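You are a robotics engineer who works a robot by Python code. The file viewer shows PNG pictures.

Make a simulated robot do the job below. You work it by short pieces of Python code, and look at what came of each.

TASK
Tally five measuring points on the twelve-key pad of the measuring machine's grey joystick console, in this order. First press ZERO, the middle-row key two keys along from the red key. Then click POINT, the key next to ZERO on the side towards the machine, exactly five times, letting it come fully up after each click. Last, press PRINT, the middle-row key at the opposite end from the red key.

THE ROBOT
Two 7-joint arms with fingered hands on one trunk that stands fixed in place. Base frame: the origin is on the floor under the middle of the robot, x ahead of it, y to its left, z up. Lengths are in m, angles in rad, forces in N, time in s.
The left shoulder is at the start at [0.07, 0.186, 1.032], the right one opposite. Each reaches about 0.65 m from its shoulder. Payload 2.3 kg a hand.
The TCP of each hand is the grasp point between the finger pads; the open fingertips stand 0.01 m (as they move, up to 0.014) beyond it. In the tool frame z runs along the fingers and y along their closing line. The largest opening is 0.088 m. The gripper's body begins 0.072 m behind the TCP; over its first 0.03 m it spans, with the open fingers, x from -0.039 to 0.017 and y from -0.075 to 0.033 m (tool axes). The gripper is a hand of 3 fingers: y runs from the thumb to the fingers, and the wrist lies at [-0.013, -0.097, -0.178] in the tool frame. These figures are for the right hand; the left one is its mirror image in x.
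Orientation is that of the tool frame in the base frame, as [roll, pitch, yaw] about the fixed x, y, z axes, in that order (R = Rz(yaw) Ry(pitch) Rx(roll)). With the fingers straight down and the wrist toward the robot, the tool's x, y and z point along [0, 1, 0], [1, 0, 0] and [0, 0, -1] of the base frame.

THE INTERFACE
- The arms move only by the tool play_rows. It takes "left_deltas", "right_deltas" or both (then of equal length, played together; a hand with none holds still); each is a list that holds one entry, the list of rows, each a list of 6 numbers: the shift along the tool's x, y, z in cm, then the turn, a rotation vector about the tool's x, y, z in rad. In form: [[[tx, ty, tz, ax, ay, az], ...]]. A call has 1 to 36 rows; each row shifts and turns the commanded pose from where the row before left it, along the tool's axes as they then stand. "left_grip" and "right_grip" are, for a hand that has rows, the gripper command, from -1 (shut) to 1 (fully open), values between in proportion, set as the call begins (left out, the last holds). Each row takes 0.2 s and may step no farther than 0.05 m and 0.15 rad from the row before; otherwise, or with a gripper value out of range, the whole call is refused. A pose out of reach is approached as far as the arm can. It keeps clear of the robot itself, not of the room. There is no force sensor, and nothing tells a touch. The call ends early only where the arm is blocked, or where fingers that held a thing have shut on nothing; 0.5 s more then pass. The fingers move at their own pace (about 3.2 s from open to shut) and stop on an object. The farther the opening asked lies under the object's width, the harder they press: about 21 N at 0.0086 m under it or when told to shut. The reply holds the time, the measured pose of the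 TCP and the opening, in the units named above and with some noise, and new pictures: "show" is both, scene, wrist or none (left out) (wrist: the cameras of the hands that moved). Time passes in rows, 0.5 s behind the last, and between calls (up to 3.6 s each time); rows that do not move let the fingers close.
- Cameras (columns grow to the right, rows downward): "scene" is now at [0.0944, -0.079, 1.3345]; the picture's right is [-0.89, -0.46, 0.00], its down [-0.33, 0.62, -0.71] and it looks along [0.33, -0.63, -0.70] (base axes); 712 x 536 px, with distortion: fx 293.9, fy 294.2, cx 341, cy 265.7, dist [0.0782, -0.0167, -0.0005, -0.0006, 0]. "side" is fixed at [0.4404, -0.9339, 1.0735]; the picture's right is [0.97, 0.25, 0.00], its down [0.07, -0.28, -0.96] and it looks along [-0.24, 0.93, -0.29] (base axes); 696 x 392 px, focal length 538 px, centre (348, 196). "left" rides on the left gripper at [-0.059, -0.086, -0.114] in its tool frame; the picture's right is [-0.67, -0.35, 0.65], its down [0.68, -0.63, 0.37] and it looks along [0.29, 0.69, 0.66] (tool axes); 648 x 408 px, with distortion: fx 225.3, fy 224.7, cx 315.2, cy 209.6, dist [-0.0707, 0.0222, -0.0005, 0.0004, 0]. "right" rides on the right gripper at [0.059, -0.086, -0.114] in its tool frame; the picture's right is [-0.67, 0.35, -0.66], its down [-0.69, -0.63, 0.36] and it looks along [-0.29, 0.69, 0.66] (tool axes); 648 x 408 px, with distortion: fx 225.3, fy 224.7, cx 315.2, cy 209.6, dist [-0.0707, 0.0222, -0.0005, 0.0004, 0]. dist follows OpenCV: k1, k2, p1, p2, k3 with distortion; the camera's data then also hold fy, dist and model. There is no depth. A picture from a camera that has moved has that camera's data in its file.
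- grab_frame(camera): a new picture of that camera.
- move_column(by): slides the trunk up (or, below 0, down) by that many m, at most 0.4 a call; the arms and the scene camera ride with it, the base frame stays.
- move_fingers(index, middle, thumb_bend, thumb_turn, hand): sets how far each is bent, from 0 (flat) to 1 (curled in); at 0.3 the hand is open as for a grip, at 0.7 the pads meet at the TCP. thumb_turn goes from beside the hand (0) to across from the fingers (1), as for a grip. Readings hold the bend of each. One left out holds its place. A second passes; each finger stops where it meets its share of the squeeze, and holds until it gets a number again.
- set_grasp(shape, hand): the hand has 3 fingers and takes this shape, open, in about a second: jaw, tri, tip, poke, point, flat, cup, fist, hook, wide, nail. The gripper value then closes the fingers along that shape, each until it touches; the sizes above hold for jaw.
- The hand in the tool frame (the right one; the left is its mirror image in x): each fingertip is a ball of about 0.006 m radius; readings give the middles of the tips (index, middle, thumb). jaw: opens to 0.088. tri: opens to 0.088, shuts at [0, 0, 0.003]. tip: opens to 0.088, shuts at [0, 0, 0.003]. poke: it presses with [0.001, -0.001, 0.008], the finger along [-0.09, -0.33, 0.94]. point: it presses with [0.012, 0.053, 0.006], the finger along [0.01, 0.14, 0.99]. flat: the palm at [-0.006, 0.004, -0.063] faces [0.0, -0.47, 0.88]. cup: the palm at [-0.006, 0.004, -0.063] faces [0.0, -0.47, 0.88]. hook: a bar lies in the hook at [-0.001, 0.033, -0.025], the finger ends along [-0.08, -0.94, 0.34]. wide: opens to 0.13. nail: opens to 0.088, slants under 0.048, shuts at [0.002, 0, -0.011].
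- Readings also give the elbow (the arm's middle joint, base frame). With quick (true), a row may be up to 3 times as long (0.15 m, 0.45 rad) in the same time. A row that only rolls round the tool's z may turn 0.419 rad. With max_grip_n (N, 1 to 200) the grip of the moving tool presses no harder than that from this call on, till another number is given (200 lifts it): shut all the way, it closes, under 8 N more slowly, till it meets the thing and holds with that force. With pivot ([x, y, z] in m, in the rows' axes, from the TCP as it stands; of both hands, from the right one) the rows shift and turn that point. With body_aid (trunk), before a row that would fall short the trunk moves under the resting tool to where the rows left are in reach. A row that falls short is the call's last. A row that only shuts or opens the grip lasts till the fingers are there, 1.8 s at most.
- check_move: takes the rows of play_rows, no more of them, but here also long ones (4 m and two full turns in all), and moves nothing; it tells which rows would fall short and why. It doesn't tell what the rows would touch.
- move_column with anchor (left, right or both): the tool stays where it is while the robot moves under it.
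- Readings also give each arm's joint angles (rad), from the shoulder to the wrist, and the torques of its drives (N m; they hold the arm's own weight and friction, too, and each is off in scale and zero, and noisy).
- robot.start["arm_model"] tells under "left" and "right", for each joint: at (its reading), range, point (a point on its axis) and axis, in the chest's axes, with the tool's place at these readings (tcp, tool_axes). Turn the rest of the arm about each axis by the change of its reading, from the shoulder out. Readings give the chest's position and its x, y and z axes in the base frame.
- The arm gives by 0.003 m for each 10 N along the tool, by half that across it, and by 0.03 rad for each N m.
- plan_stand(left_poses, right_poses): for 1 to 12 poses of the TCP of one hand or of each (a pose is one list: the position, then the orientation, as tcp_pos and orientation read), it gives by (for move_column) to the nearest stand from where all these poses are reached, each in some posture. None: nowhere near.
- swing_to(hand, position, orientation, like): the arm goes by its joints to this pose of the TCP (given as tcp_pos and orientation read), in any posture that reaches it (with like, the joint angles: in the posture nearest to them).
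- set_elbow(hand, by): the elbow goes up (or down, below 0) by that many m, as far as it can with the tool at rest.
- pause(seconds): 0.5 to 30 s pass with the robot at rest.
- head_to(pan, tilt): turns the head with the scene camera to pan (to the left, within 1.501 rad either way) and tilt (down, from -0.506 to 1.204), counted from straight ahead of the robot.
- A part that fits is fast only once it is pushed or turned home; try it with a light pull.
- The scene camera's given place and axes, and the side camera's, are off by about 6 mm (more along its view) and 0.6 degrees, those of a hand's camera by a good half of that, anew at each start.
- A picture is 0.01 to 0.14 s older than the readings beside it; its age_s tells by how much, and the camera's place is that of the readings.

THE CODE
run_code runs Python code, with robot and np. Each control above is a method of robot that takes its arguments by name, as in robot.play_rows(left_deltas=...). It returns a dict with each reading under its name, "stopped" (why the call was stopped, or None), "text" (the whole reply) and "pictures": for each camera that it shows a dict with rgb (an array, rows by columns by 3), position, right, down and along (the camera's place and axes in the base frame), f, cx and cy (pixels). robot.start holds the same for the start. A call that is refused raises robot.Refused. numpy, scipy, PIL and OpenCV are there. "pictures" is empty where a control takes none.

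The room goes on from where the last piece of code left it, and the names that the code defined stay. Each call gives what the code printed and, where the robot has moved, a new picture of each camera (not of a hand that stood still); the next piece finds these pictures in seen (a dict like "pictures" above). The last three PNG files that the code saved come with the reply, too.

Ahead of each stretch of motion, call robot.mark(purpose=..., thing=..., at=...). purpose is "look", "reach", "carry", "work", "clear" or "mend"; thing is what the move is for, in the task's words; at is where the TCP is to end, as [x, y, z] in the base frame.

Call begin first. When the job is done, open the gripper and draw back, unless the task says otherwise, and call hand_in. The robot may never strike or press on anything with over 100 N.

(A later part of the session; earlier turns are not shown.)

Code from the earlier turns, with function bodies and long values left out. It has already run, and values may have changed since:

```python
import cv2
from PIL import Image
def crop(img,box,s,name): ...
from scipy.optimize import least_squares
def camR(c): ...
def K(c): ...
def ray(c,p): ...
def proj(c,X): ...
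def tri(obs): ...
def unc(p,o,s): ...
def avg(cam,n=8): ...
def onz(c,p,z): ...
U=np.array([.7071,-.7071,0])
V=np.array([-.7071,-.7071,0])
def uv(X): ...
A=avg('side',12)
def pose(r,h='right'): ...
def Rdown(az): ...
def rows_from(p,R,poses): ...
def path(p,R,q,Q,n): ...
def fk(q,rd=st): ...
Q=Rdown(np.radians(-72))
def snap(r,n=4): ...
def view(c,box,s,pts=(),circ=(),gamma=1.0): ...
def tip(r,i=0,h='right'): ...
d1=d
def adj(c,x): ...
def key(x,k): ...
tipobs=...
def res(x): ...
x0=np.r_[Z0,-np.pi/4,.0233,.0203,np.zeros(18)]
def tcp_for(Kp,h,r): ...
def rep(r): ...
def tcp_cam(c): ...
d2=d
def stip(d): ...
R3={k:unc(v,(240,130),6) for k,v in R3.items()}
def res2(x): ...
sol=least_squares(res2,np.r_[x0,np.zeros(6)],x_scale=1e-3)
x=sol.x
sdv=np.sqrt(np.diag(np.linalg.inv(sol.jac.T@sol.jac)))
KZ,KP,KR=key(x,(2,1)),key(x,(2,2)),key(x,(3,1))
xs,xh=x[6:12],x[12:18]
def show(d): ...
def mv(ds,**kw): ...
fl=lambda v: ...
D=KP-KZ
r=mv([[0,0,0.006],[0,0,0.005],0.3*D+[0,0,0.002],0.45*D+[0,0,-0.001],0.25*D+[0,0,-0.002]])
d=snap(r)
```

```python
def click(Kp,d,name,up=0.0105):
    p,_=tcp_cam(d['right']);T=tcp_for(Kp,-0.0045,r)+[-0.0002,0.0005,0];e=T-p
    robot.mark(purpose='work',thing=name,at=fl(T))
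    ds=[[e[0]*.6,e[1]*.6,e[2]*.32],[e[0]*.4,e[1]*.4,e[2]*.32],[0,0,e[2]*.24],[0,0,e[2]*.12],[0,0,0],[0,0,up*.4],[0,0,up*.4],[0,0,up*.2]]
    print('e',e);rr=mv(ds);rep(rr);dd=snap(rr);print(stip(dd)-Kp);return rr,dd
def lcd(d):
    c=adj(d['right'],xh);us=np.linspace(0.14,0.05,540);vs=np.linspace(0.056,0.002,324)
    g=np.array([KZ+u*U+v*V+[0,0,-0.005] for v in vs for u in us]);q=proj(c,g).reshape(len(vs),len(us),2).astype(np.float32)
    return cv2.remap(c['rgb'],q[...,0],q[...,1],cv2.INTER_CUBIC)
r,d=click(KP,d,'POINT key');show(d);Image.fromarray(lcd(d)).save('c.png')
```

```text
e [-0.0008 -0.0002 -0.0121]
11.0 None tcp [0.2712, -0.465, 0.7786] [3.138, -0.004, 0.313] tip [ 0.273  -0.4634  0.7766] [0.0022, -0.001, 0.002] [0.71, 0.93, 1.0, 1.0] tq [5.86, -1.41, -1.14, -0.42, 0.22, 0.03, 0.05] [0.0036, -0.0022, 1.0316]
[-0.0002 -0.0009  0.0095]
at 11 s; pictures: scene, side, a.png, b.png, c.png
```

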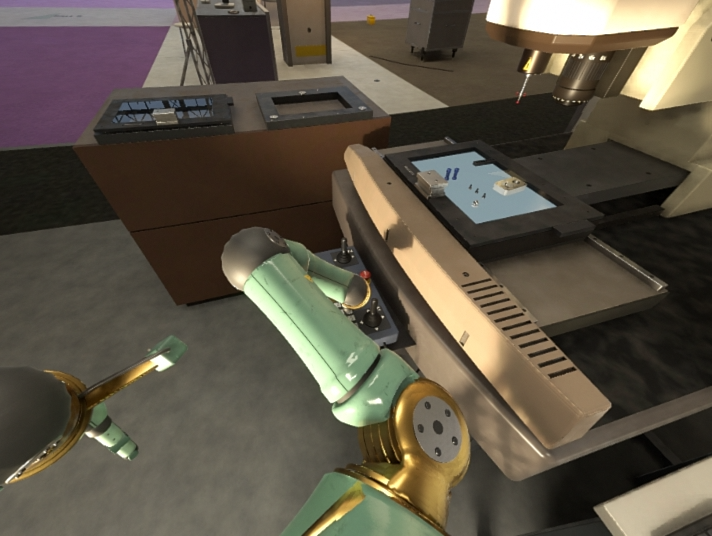

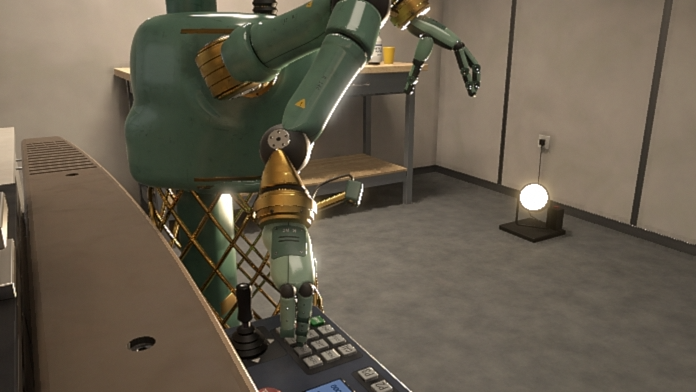

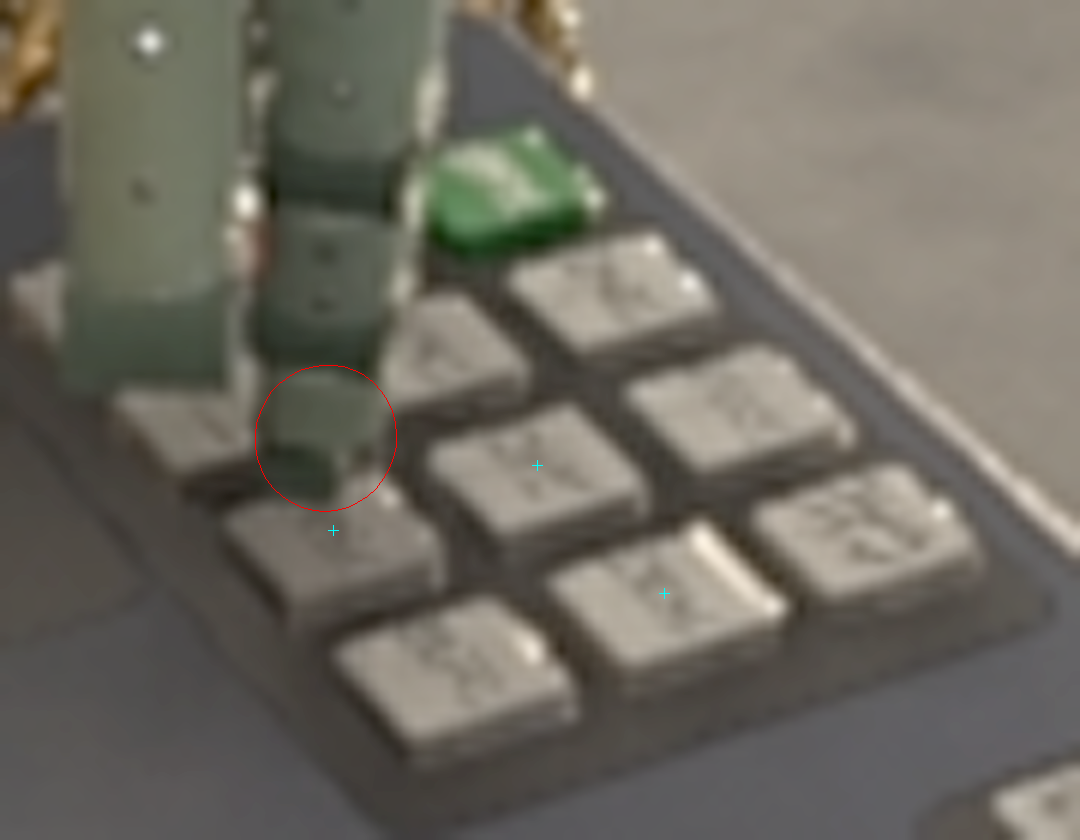

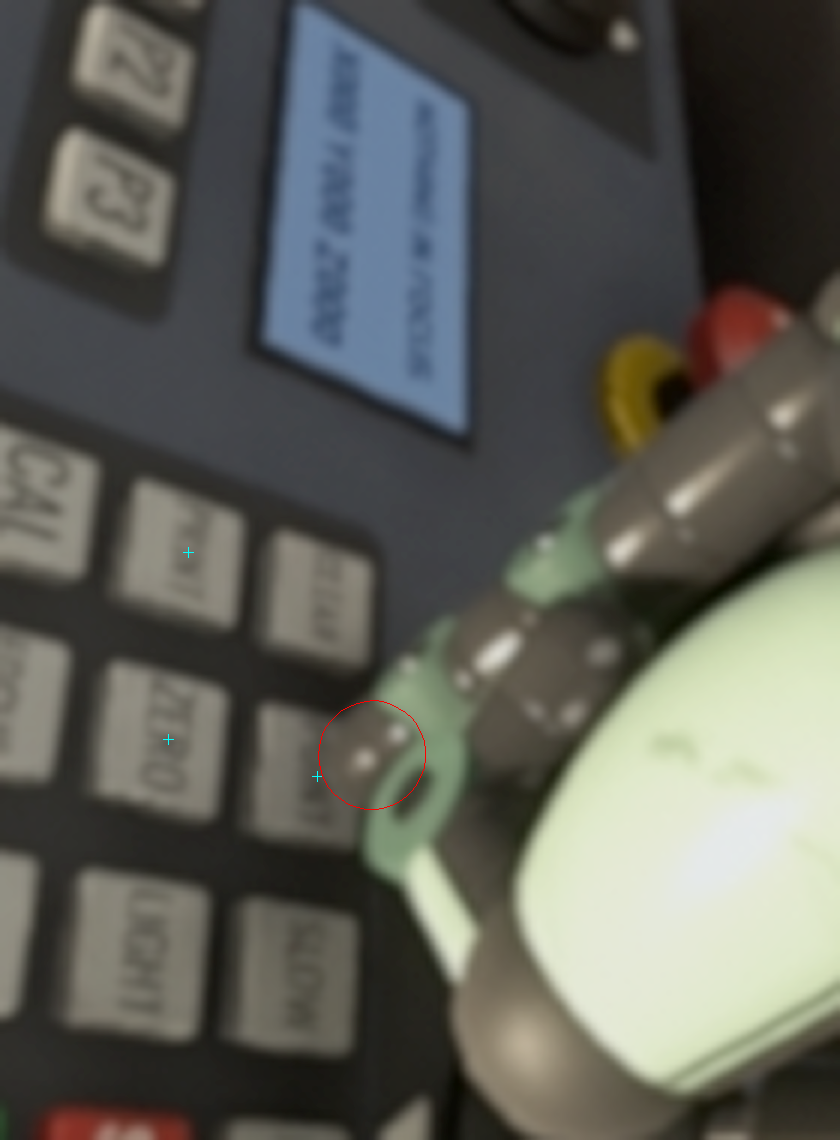

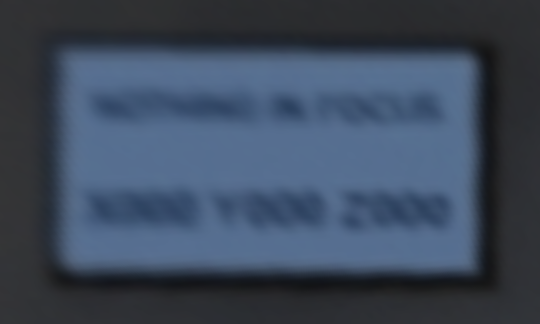

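```python
clicks={}
def click2(n,down,dx=0,dy=0,up=0.011):
    robot.mark(purpose='work',thing='POINT key',at=fl(tcp_for(KP,-0.0045,r)))
    ra=mv([[dx,dy,-down*.4],[0,0,-down*.4],[0,0,-down*.2]]);rep(ra);da=snap(ra,2);print('down',stip(da)-KP)
    rb=mv([[0,0,up*.4],[0,0,up*.4],[0,0,up*.2]]);rep(rb);db=snap(rb,2);print('up',stip(db)-KP)
    clicks[n]=(da,db)
    return rb,db
def pair(n): return np.hstack([view(adj(dd['side'],xs),(282,328,332,368),14,[KP],[],0.7) for dd in clicks[n]])
r,d=click2(2,0.0093,0.0008,0.0003)
Image.fromarray(pair(2)).save('a.png');Image.fromarray(np.hstack([lcd(dd) for dd in clicks[2]])).save('b.png')
```

```text
12.1 None tcp [0.2711, -0.4649, 0.771] [3.135, -0.005, 0.315] tip [ 0.2721 -0.4617  0.7691] [0.0019, -0.0028, 0.0019] [0.72, 0.93, 1.0, 1.0] tq [4.66, -0.25, 0.16, 0.41, -0.63, -0.11, -0.08] [0.0033, -0.0019, 1.0326]
down [-0.0017  0.002   0.0027]
13.2 None tcp [0.2704, -0.4638, 0.7794] [3.137, -0.002, 0.314] tip [ 0.2722 -0.4641  0.7756] [0.0016, 0.0008, 0.0038] [0.7, 0.93, 1.0, 1.0] tq [5.73, -0.88, -1.08, -0.51, 0.26, 0.06, 0.03] [0.0036, -0.0011, 1.031]
up [-0.0003 -0.0025  0.0092]
at 13 s; pictures: scene, side, a.png, b.png
```

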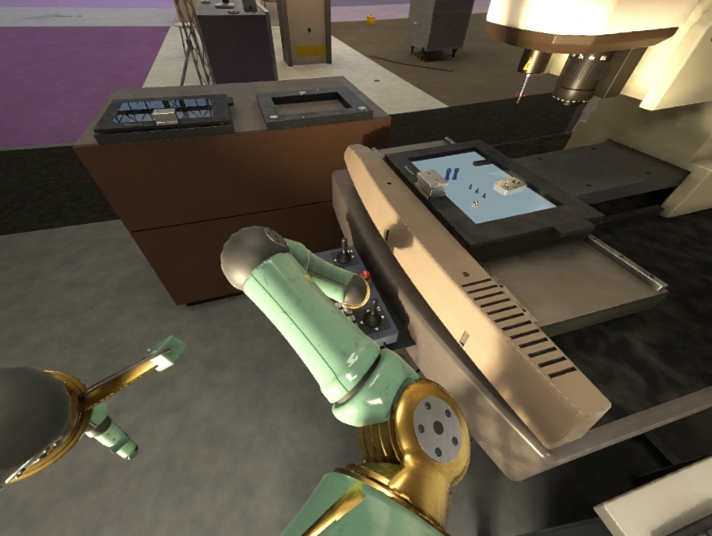

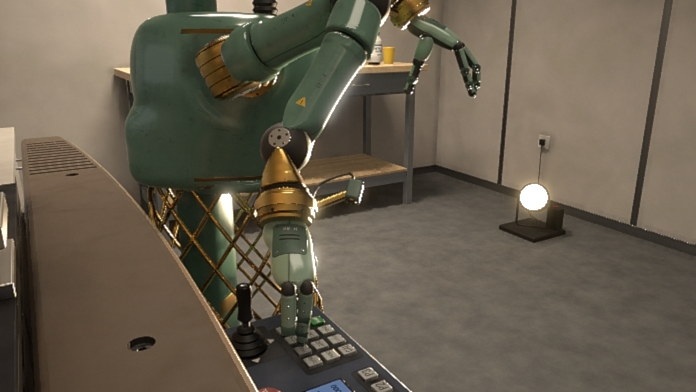

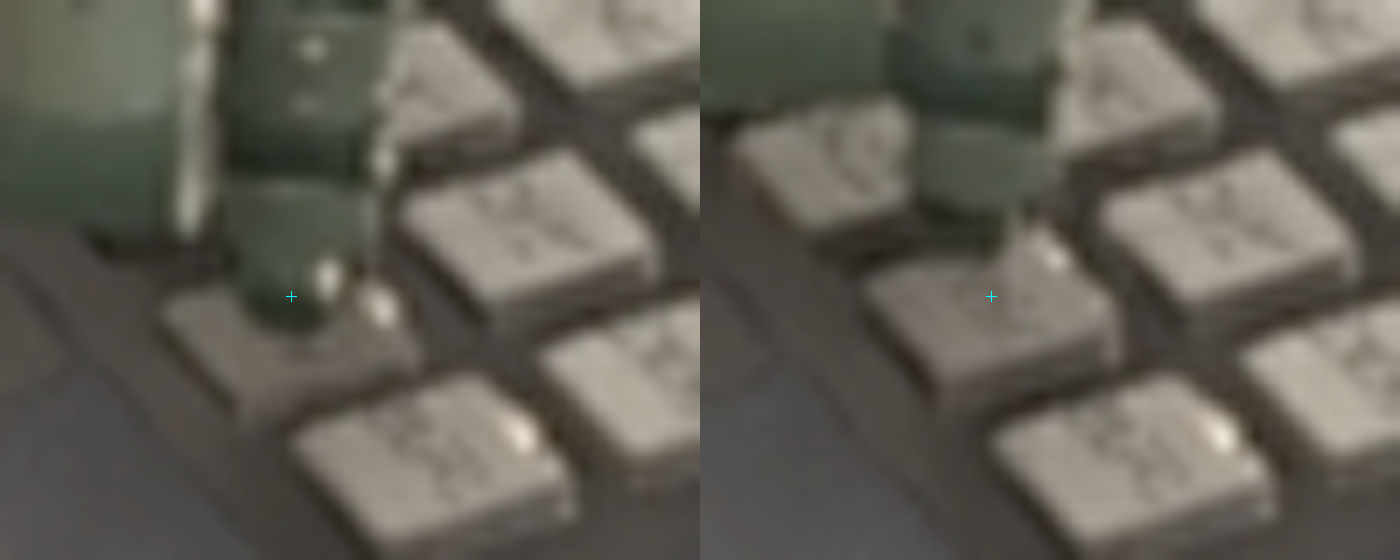

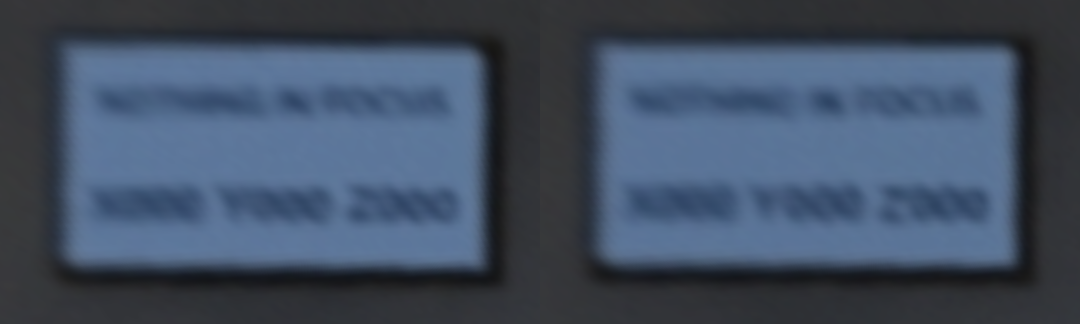

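```python
r,d=click2(3,0.011,0.0005,0)
Image.fromarray(pair(3)).save('a.png');Image.fromarray(np.hstack([lcd(dd) for dd in clicks[3]])).save('b.png')
```

```text
14.1 None tcp [0.2719, -0.4645, 0.7725] [3.133, -0.005, 0.315] tip [ 0.2729 -0.4637  0.7697] [0.0012, -0.0005, 0.0028] [0.71, 0.93, 1.0, 1.0] tq [3.94, -0.32, 0.28, 0.35, -0.38, -0.14, -0.06] [0.003, -0.0018, 1.0317]
down [0.0007 0.0002 0.0014]
15.2 None tcp [0.2708, -0.4644, 0.7793] [3.139, -0.002, 0.315] tip [ 0.272  -0.4625  0.7775] [0.0017, -0.0015, 0.0018] [0.71, 0.93, 1.0, 1.0] tq [6.0, -1.21, -1.0, -0.48, 0.29, 0.08, 0.03] [0.0041, -0.0028, 1.0323]
up [-0.0002  0.0009  0.0121]
at 15 s; pictures: scene, side, a.png, b.png
```

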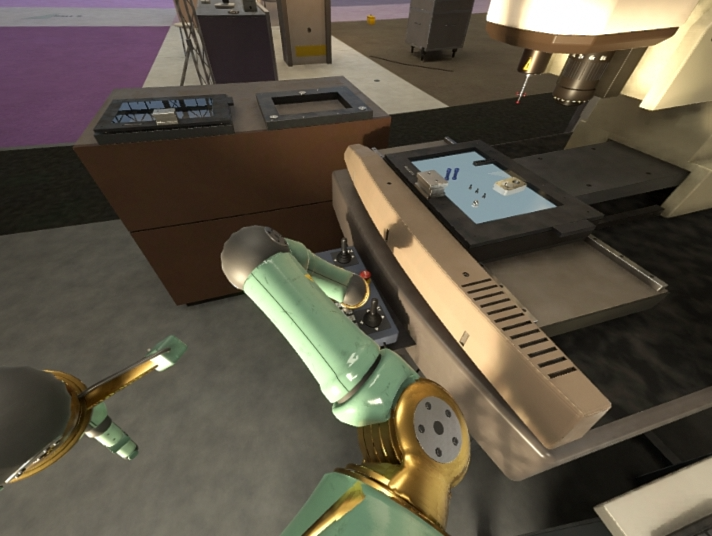

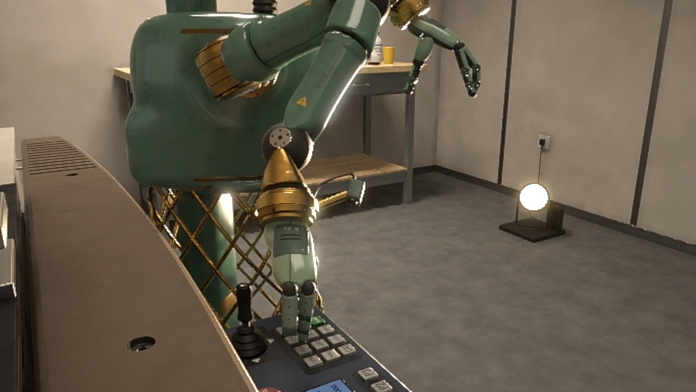

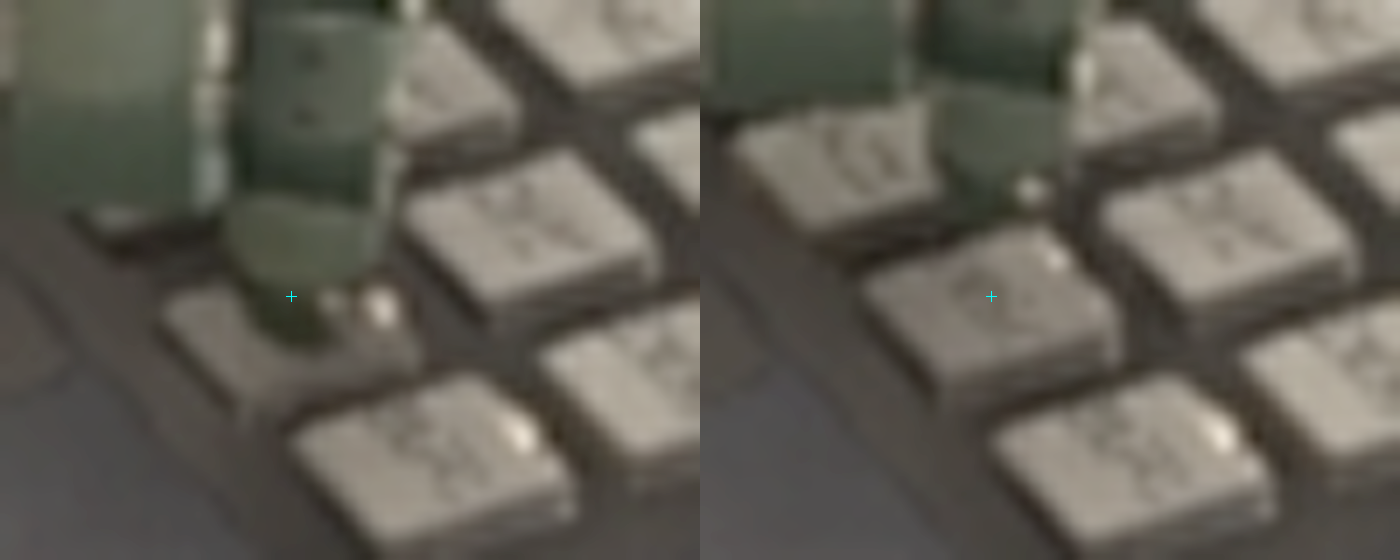

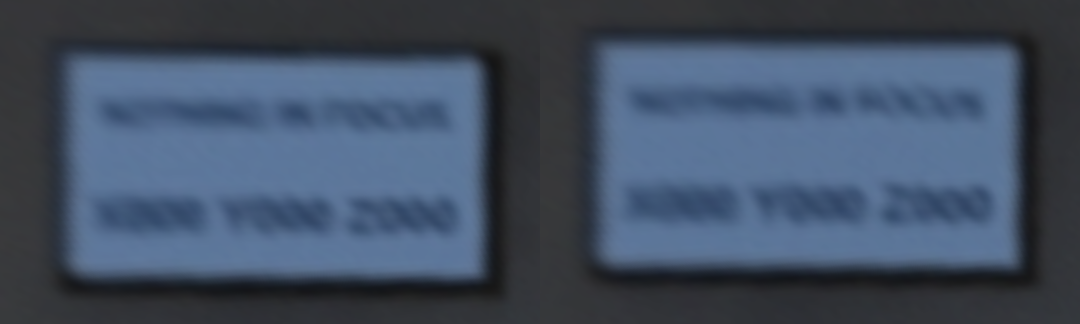

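```python
r,d=click2(4,0.011)
Image.fromarray(pair(4)).save('a.png')
e=stip(d)-KP
if r['stopped'] is None and np.hypot(e[0],e[1])<0.004 and e[2]>0.008:
    r,d=click2(5,0.011)
    Image.fromarray(pair(5)).save('b.png')
Image.fromarray(lcd(d)).save('c.png')
```

```text
16.3 None tcp [0.2721, -0.4653, 0.7708] [3.135, -0.006, 0.315] tip [ 0.2736 -0.4637  0.7696] [0.0019, -0.0011, 0.0012] [0.71, 0.93, 1.0, 1.0] tq [4.85, -0.35, -0.38, 0.27, -0.37, -0.14, -0.05] [0.0042, -0.0001, 1.0322]
down [ 0.0014 -0.0005  0.0033]
17.1 None tcp [0.2711, -0.467, 0.78] [3.136, -0.002, 0.313] tip [ 0.2734 -0.4665  0.7775] [0.0023, 0.0002, 0.0025] [0.71, 0.93, 1.0, 1.0] tq [6.0, -0.95, -1.19, -0.61, 0.22, 0.04, 0.03] [0.0038, -0.0024, 1.0315]
up [ 0.0016 -0.0029  0.0127]
18.2 None tcp [0.2722, -0.4656, 0.7708] [3.135, -0.004, 0.314] tip [ 0.2745 -0.4649  0.769 ] [0.0024, 0.0, 0.0018] [0.71, 0.93, 1.0, 1.0] tq [3.96, -0.32, -0.19, 0.09, -0.35, -0.05, -0.07] [0.0045, -0.0015, 1.0316]
down [ 0.0017 -0.0015  0.0019]
19.3 None tcp [0.2716, -0.4654, 0.7791] [3.136, -0.002, 0.313] tip [ 0.2736 -0.4651  0.776 ] [0.002, 0.0003, 0.0031] [0.71, 0.93, 1.0, 1.0] tq [5.88, -0.99, -1.12, -0.57, 0.29, 0.06, 0.01] [0.0037, -0.0021, 1.0308]
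up [ 0.0008 -0.0011  0.0116]
at 19 s; pictures: scene, side, a.png, b.png, c.png
```

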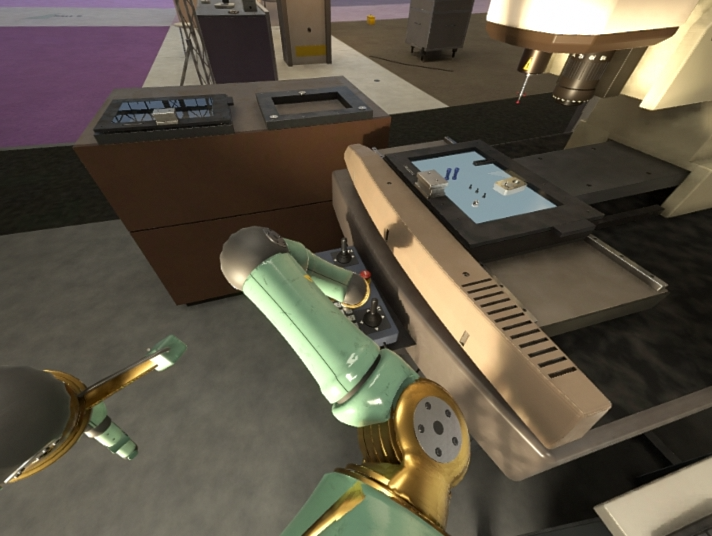

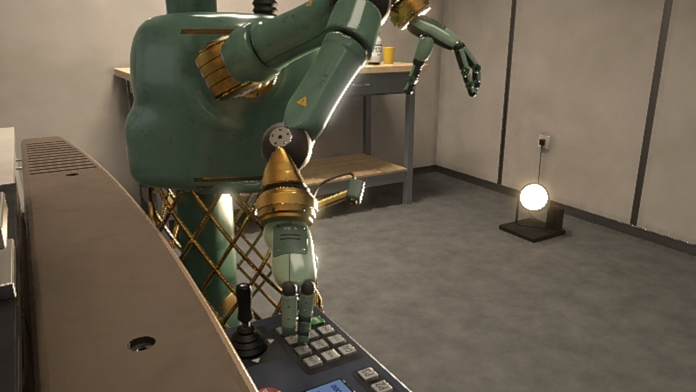

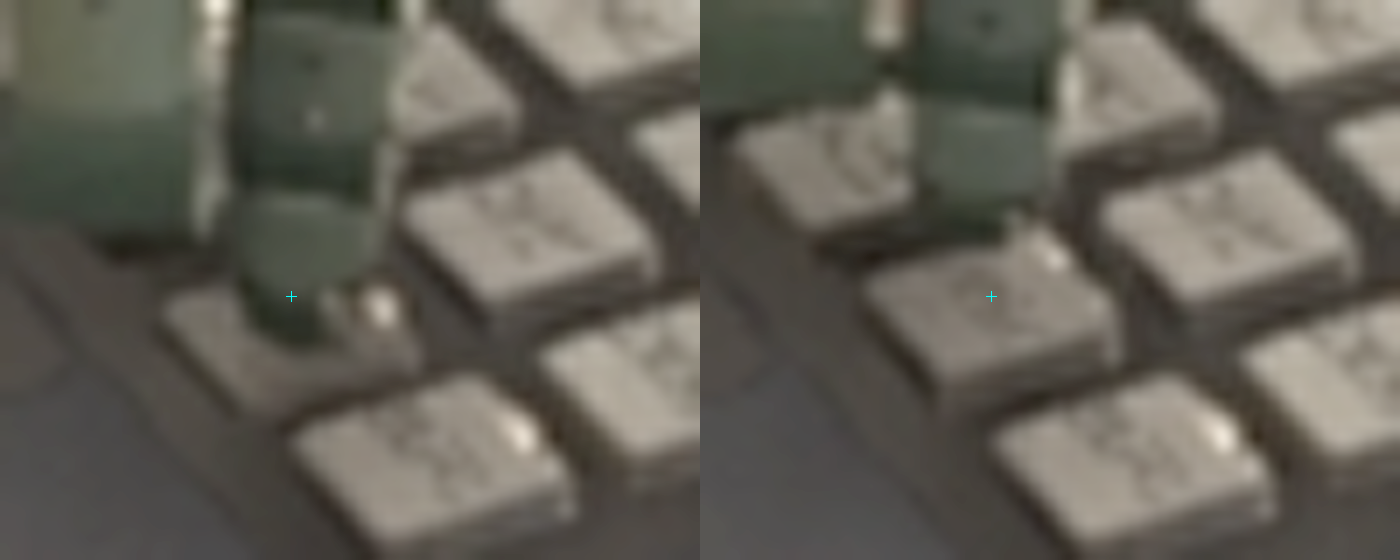

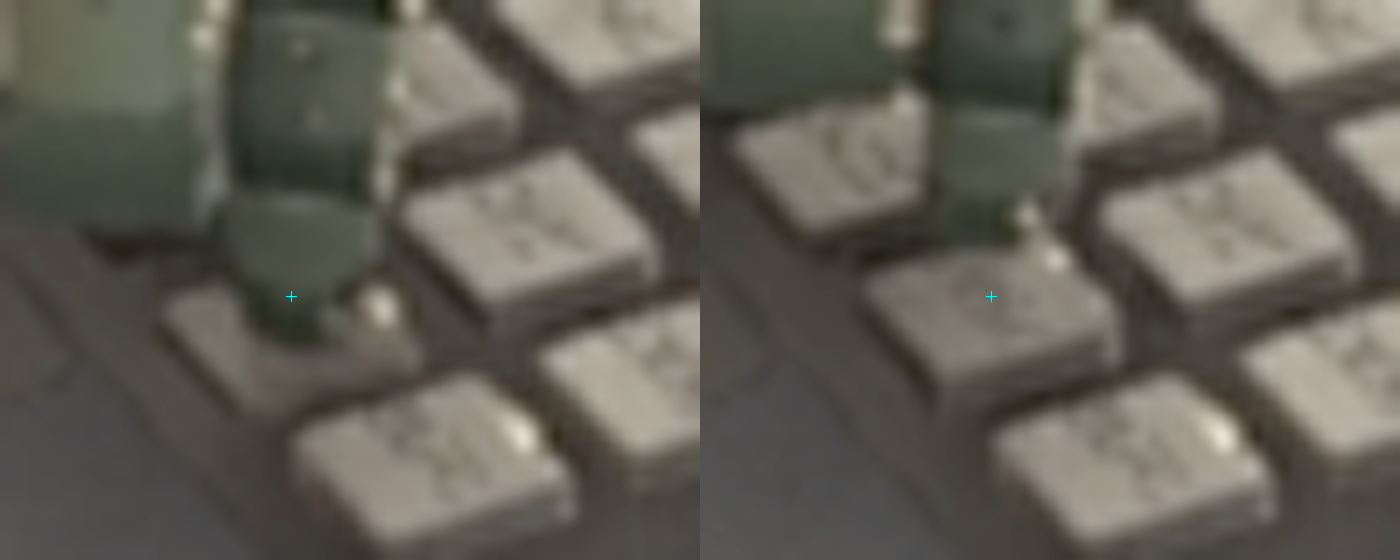

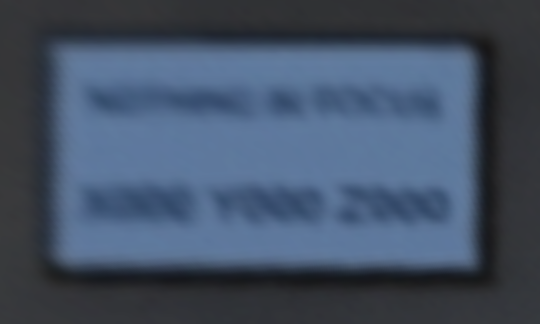

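```python
D=KR-KP+[-0.0006,0.001,0]
robot.mark(purpose='reach',thing='PRINT key',at=fl(tcp_for(KR,0.0055,r)))
r=mv([0.1*D+[0,0,0.004],0.27*D+[0,0,0.002],0.33*D,0.22*D+[0,0,-0.002],0.08*D+[0,0,-0.003]])
rep(r);d=snap(r,2);print(stip(d)-KR);show(d)
```

```text
20.6 None tcp [0.3013, -0.4669, 0.7801] [3.136, -0.004, 0.313] tip [ 0.3033 -0.4666  0.777 ] [0.002, 0.0003, 0.0031] [0.71, 0.93, 1.0, 1.0] tq [5.86, -1.19, -1.01, -0.37, 0.34, 0.14, -0.05] [0.0039, -0.0022, 1.0308]
[ 0.0003 -0.0018  0.0113]
at 21 s; pictures: scene, right, side, a.png, b.png
```

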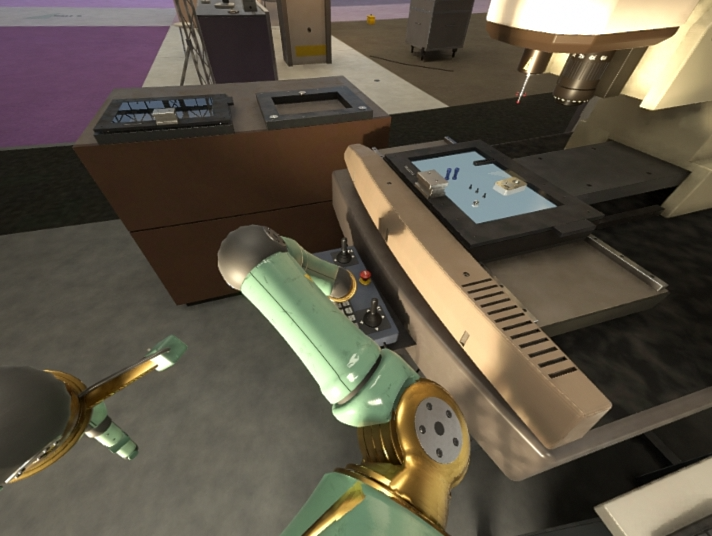

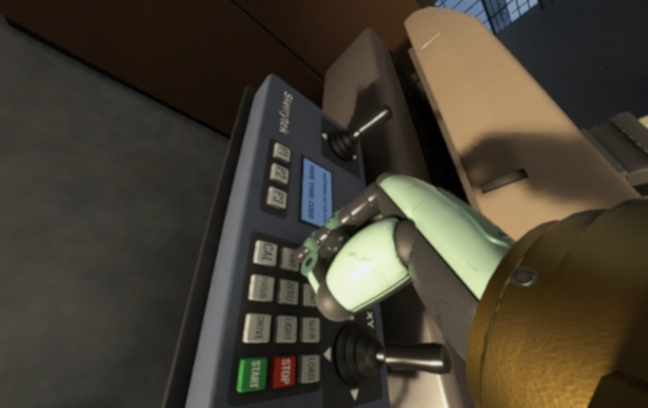

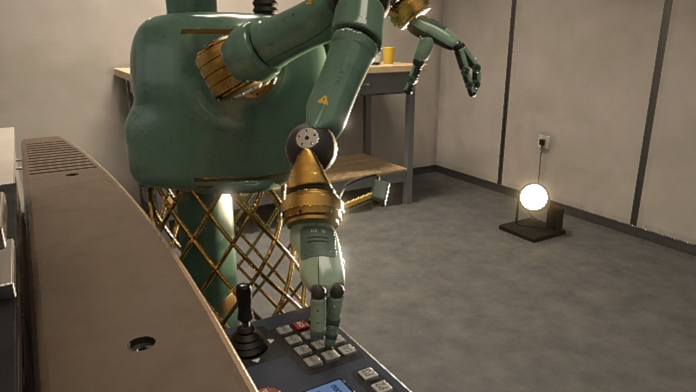

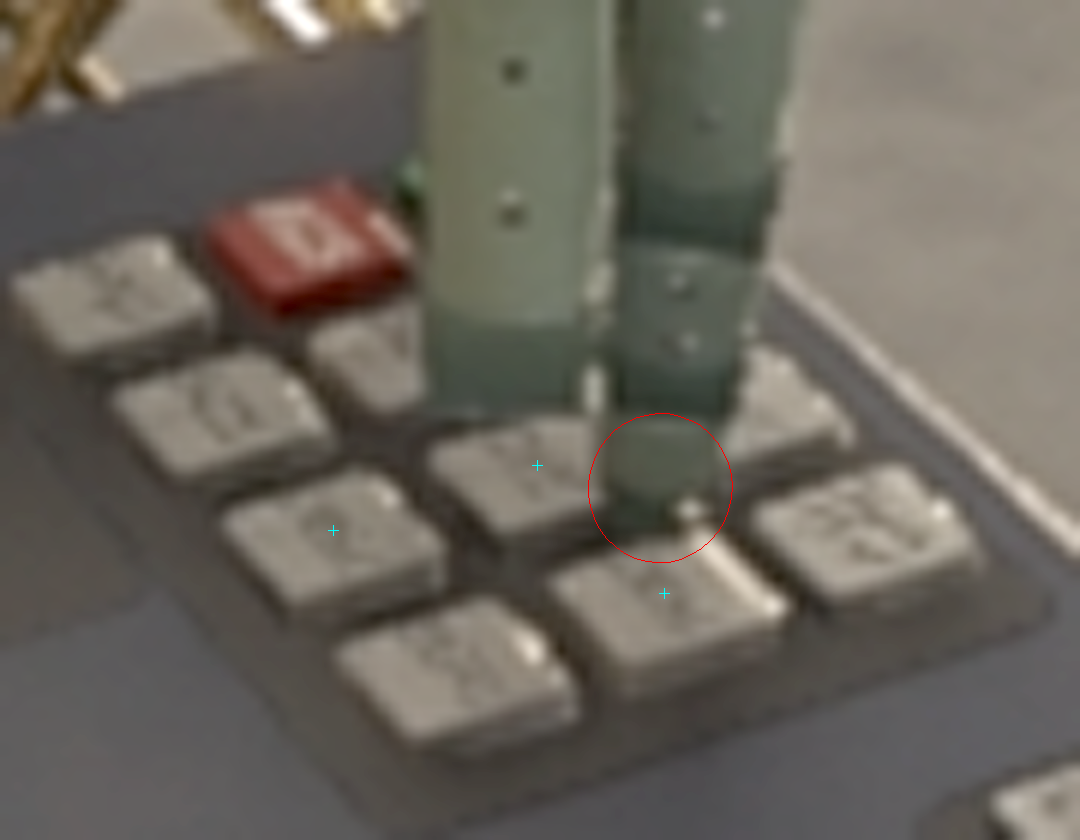

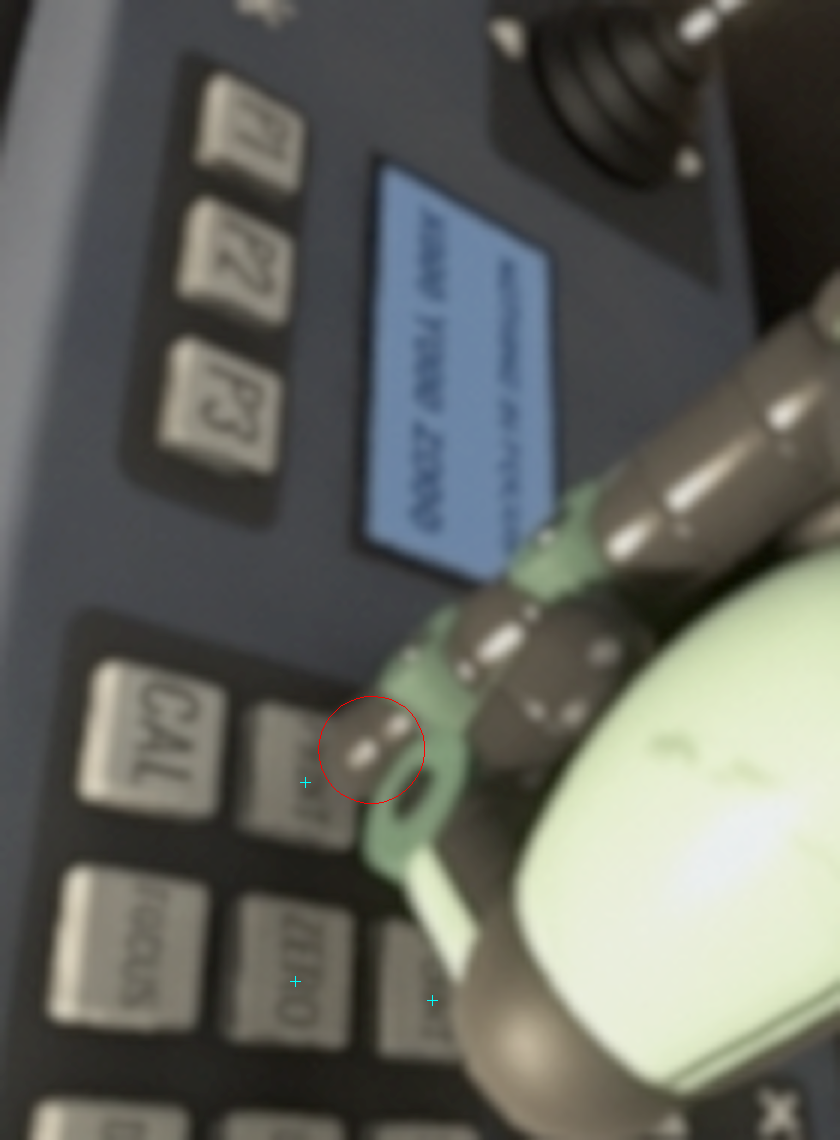

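```python
robot.mark(purpose='work',thing='PRINT key',at=fl(tcp_for(KR,-0.0045,r)))
r=mv([[0,0.0008,-0.005],[0,0,-0.0046],[0,0,-0.0022]])
rep(r);d=snap(r,2);print(stip(d)-KR);show(d);Image.fromarray(lcd(d)).save('c.png')
```

```text
21.5 None tcp [0.3004, -0.4661, 0.7725] [3.134, -0.006, 0.315] tip [ 0.3024 -0.4658  0.7694] [0.002, 0.0003, 0.0031] [0.71, 0.93, 1.0, 1.0] tq [3.74, -0.24, 0.68, 0.52, -0.58, -0.17, -0.07] [0.0034, -0.0009, 1.0316]
[-0.001  -0.0007  0.0031]
at 21 s; pictures: scene, right, side, a.png, b.png, c.png
```

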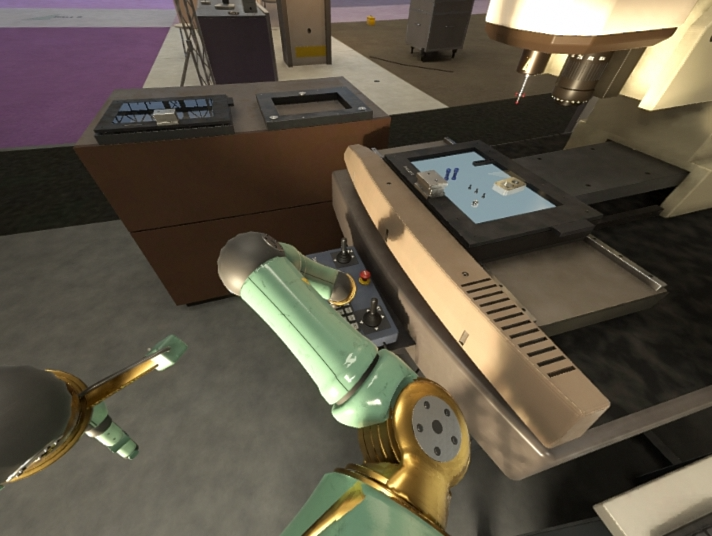

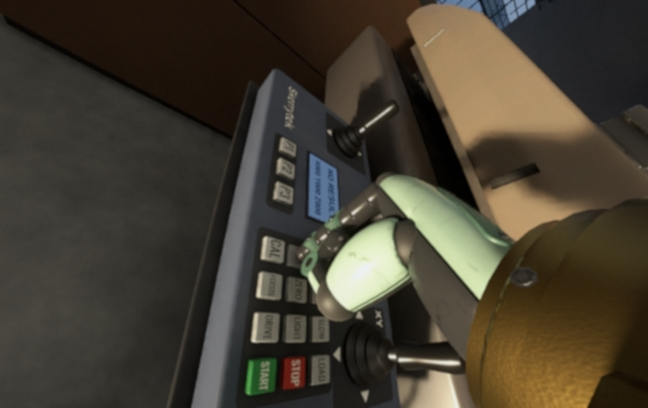

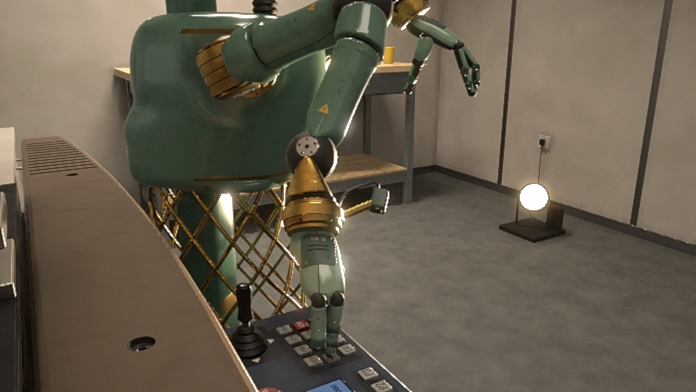

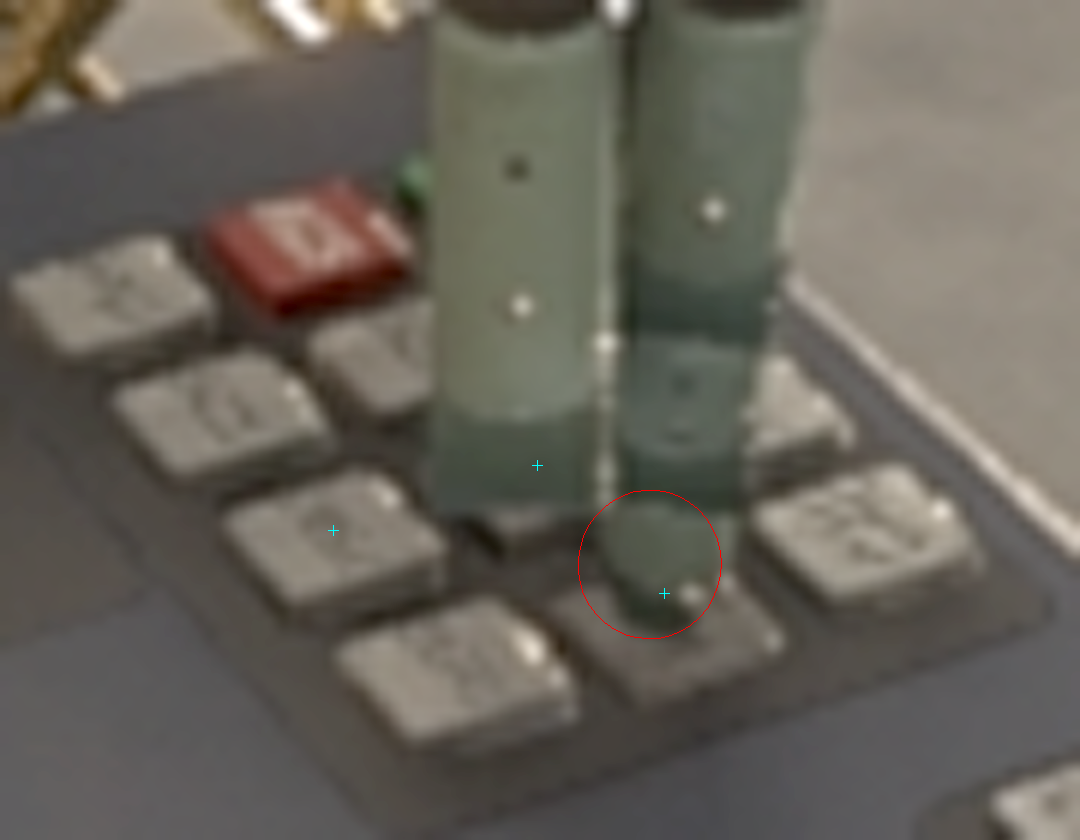

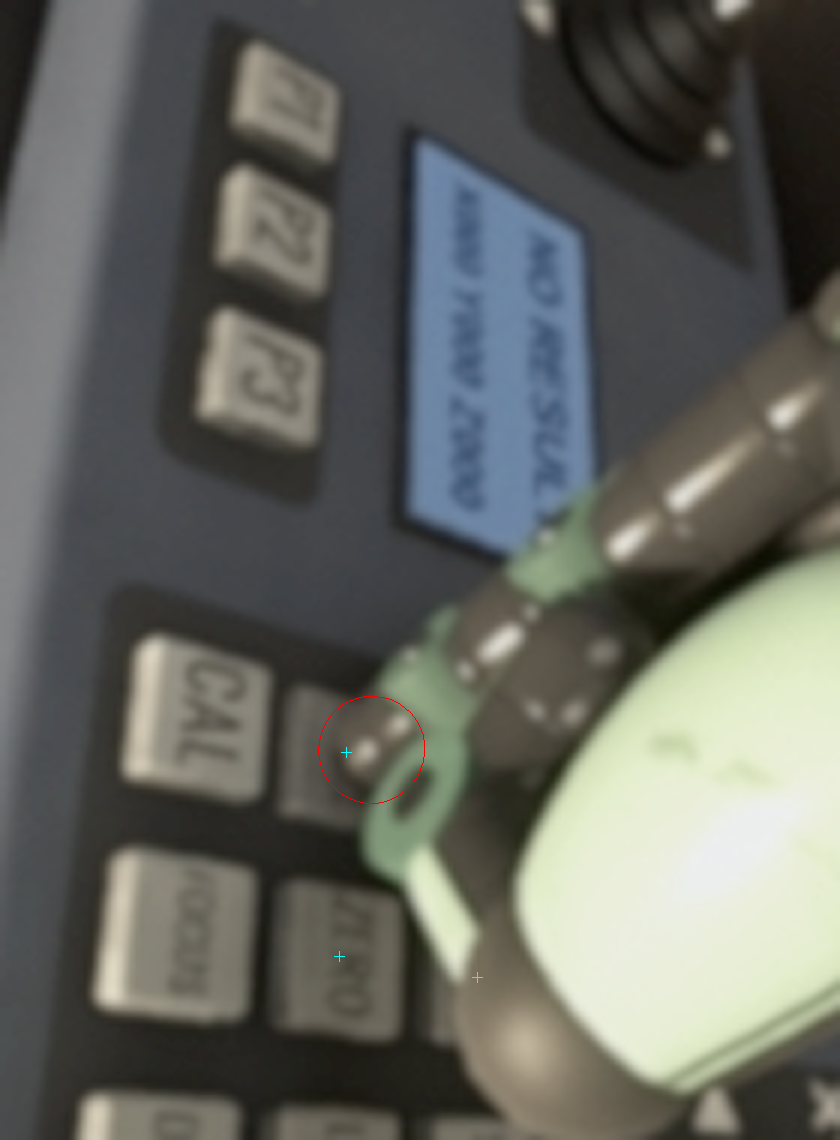

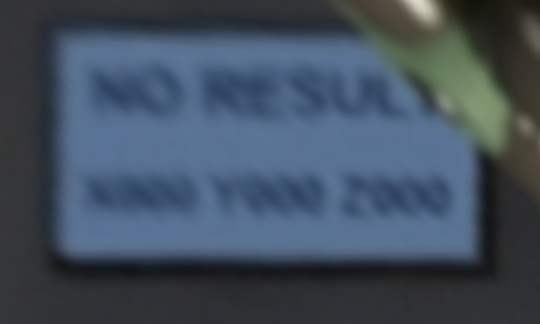

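```python
ds=[[0,0,0.006],[0,0,0.014],[0.002,0.002,0.024],[0.005,0.008,0.03],[0.006,0.012,0.03],[0.005,0.011,0.023],[0.002,0.007,0.013]]
robot.mark(purpose='clear',thing='joystick console',at=fl(pose(r)[0]+np.sum(ds,0)))
r=mv(ds);rep(r)
if r['stopped'] is None:
    r=robot.set_grasp(shape='jaw',hand='right');rep(r);print(r['right_grip_width'])
d=snap(r,3)
Image.fromarray(np.vstack([view(A,(220,272,420,392),4),view(d['side'],(220,272,420,392),4)])).save('a.png');Image.fromarray(lcd(d)).save('b.png')
```

```text
23.2 None tcp [0.3204, -0.4247, 0.9083] [3.136, -0.001, 0.313] tip [ 0.323  -0.4246  0.9057] [0.0025, 0.0007, 0.0026] [0.71, 0.93, 1.0, 1.0] tq [4.53, -1.29, -0.01, -1.76, 0.01, 0.05, -0.05] [0.004, -0.0024, 1.0316]
24.1 None tcp [0.3207, -0.4249, 0.9078] [3.138, -0.001, 0.313] tip [ 0.3381 -0.4664  0.9036] [0.0038, 0.0448, 0.0044] [0.34, 0.33, 0.34, 0.97] tq [5.16, -1.65, -0.29, -1.61, -0.04, 0.11, 0.03] [0.0043, -0.0027, 1.0316]
0.0811
at 25 s; pictures: scene, right, side, a.png, b.png
```

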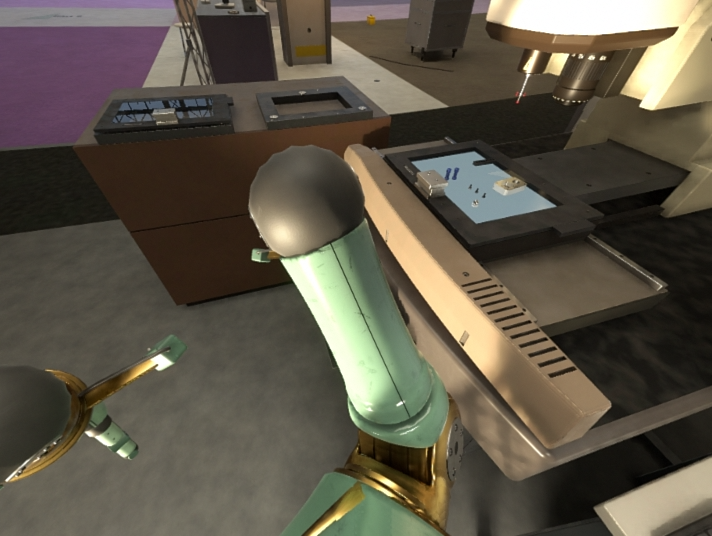

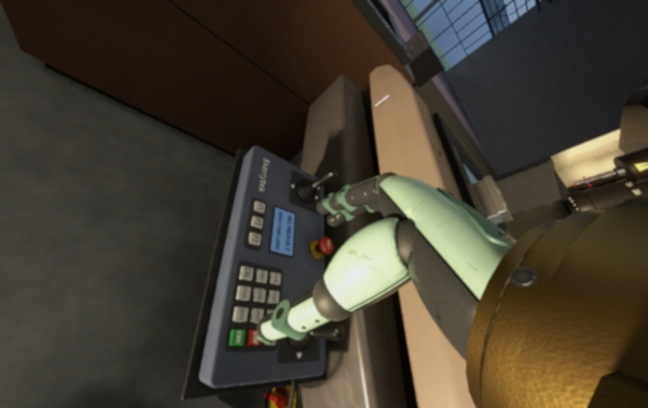

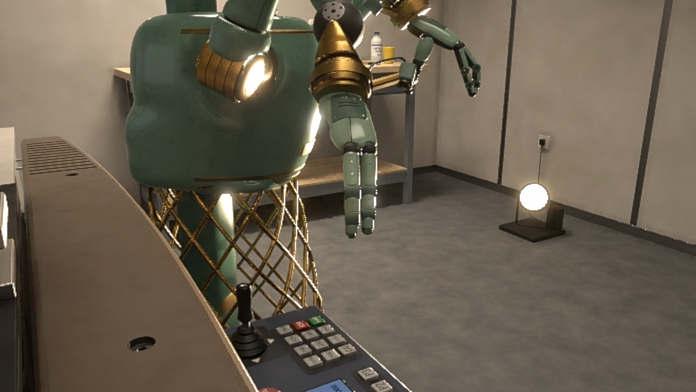

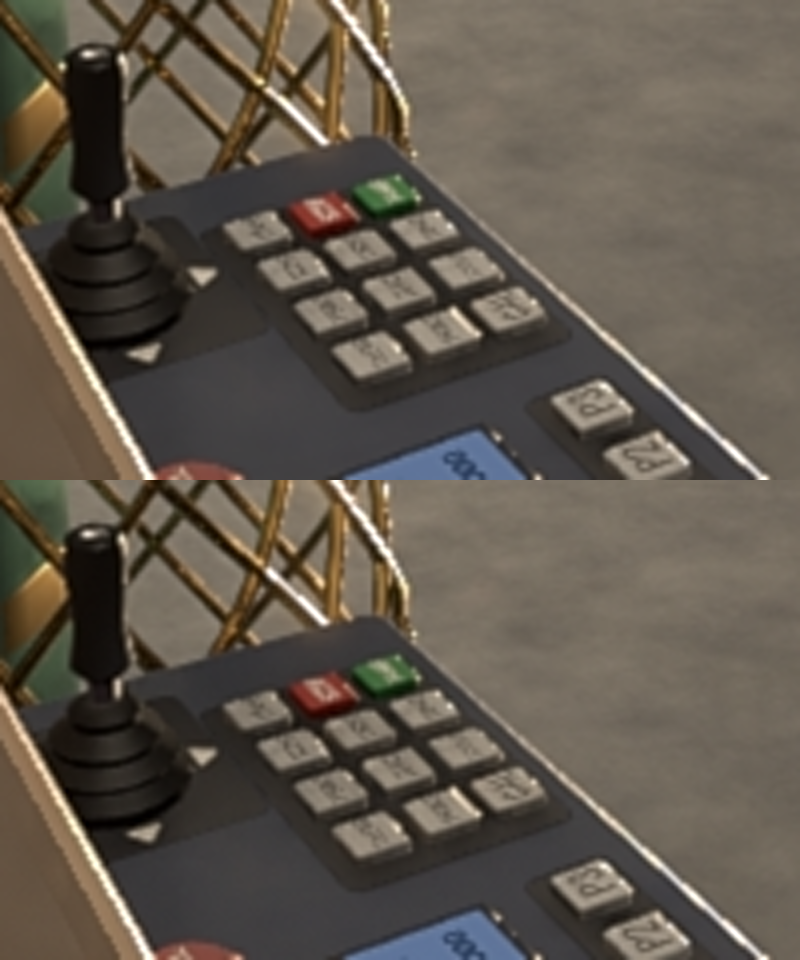

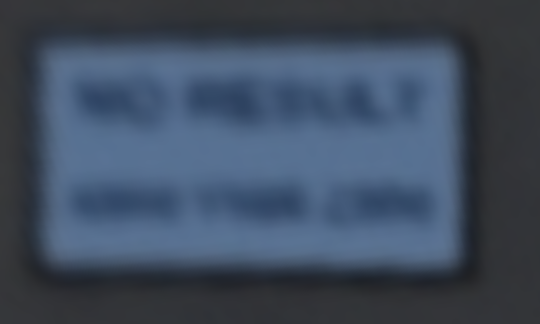

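Request:
hand_in()

```text
Handed in.
```

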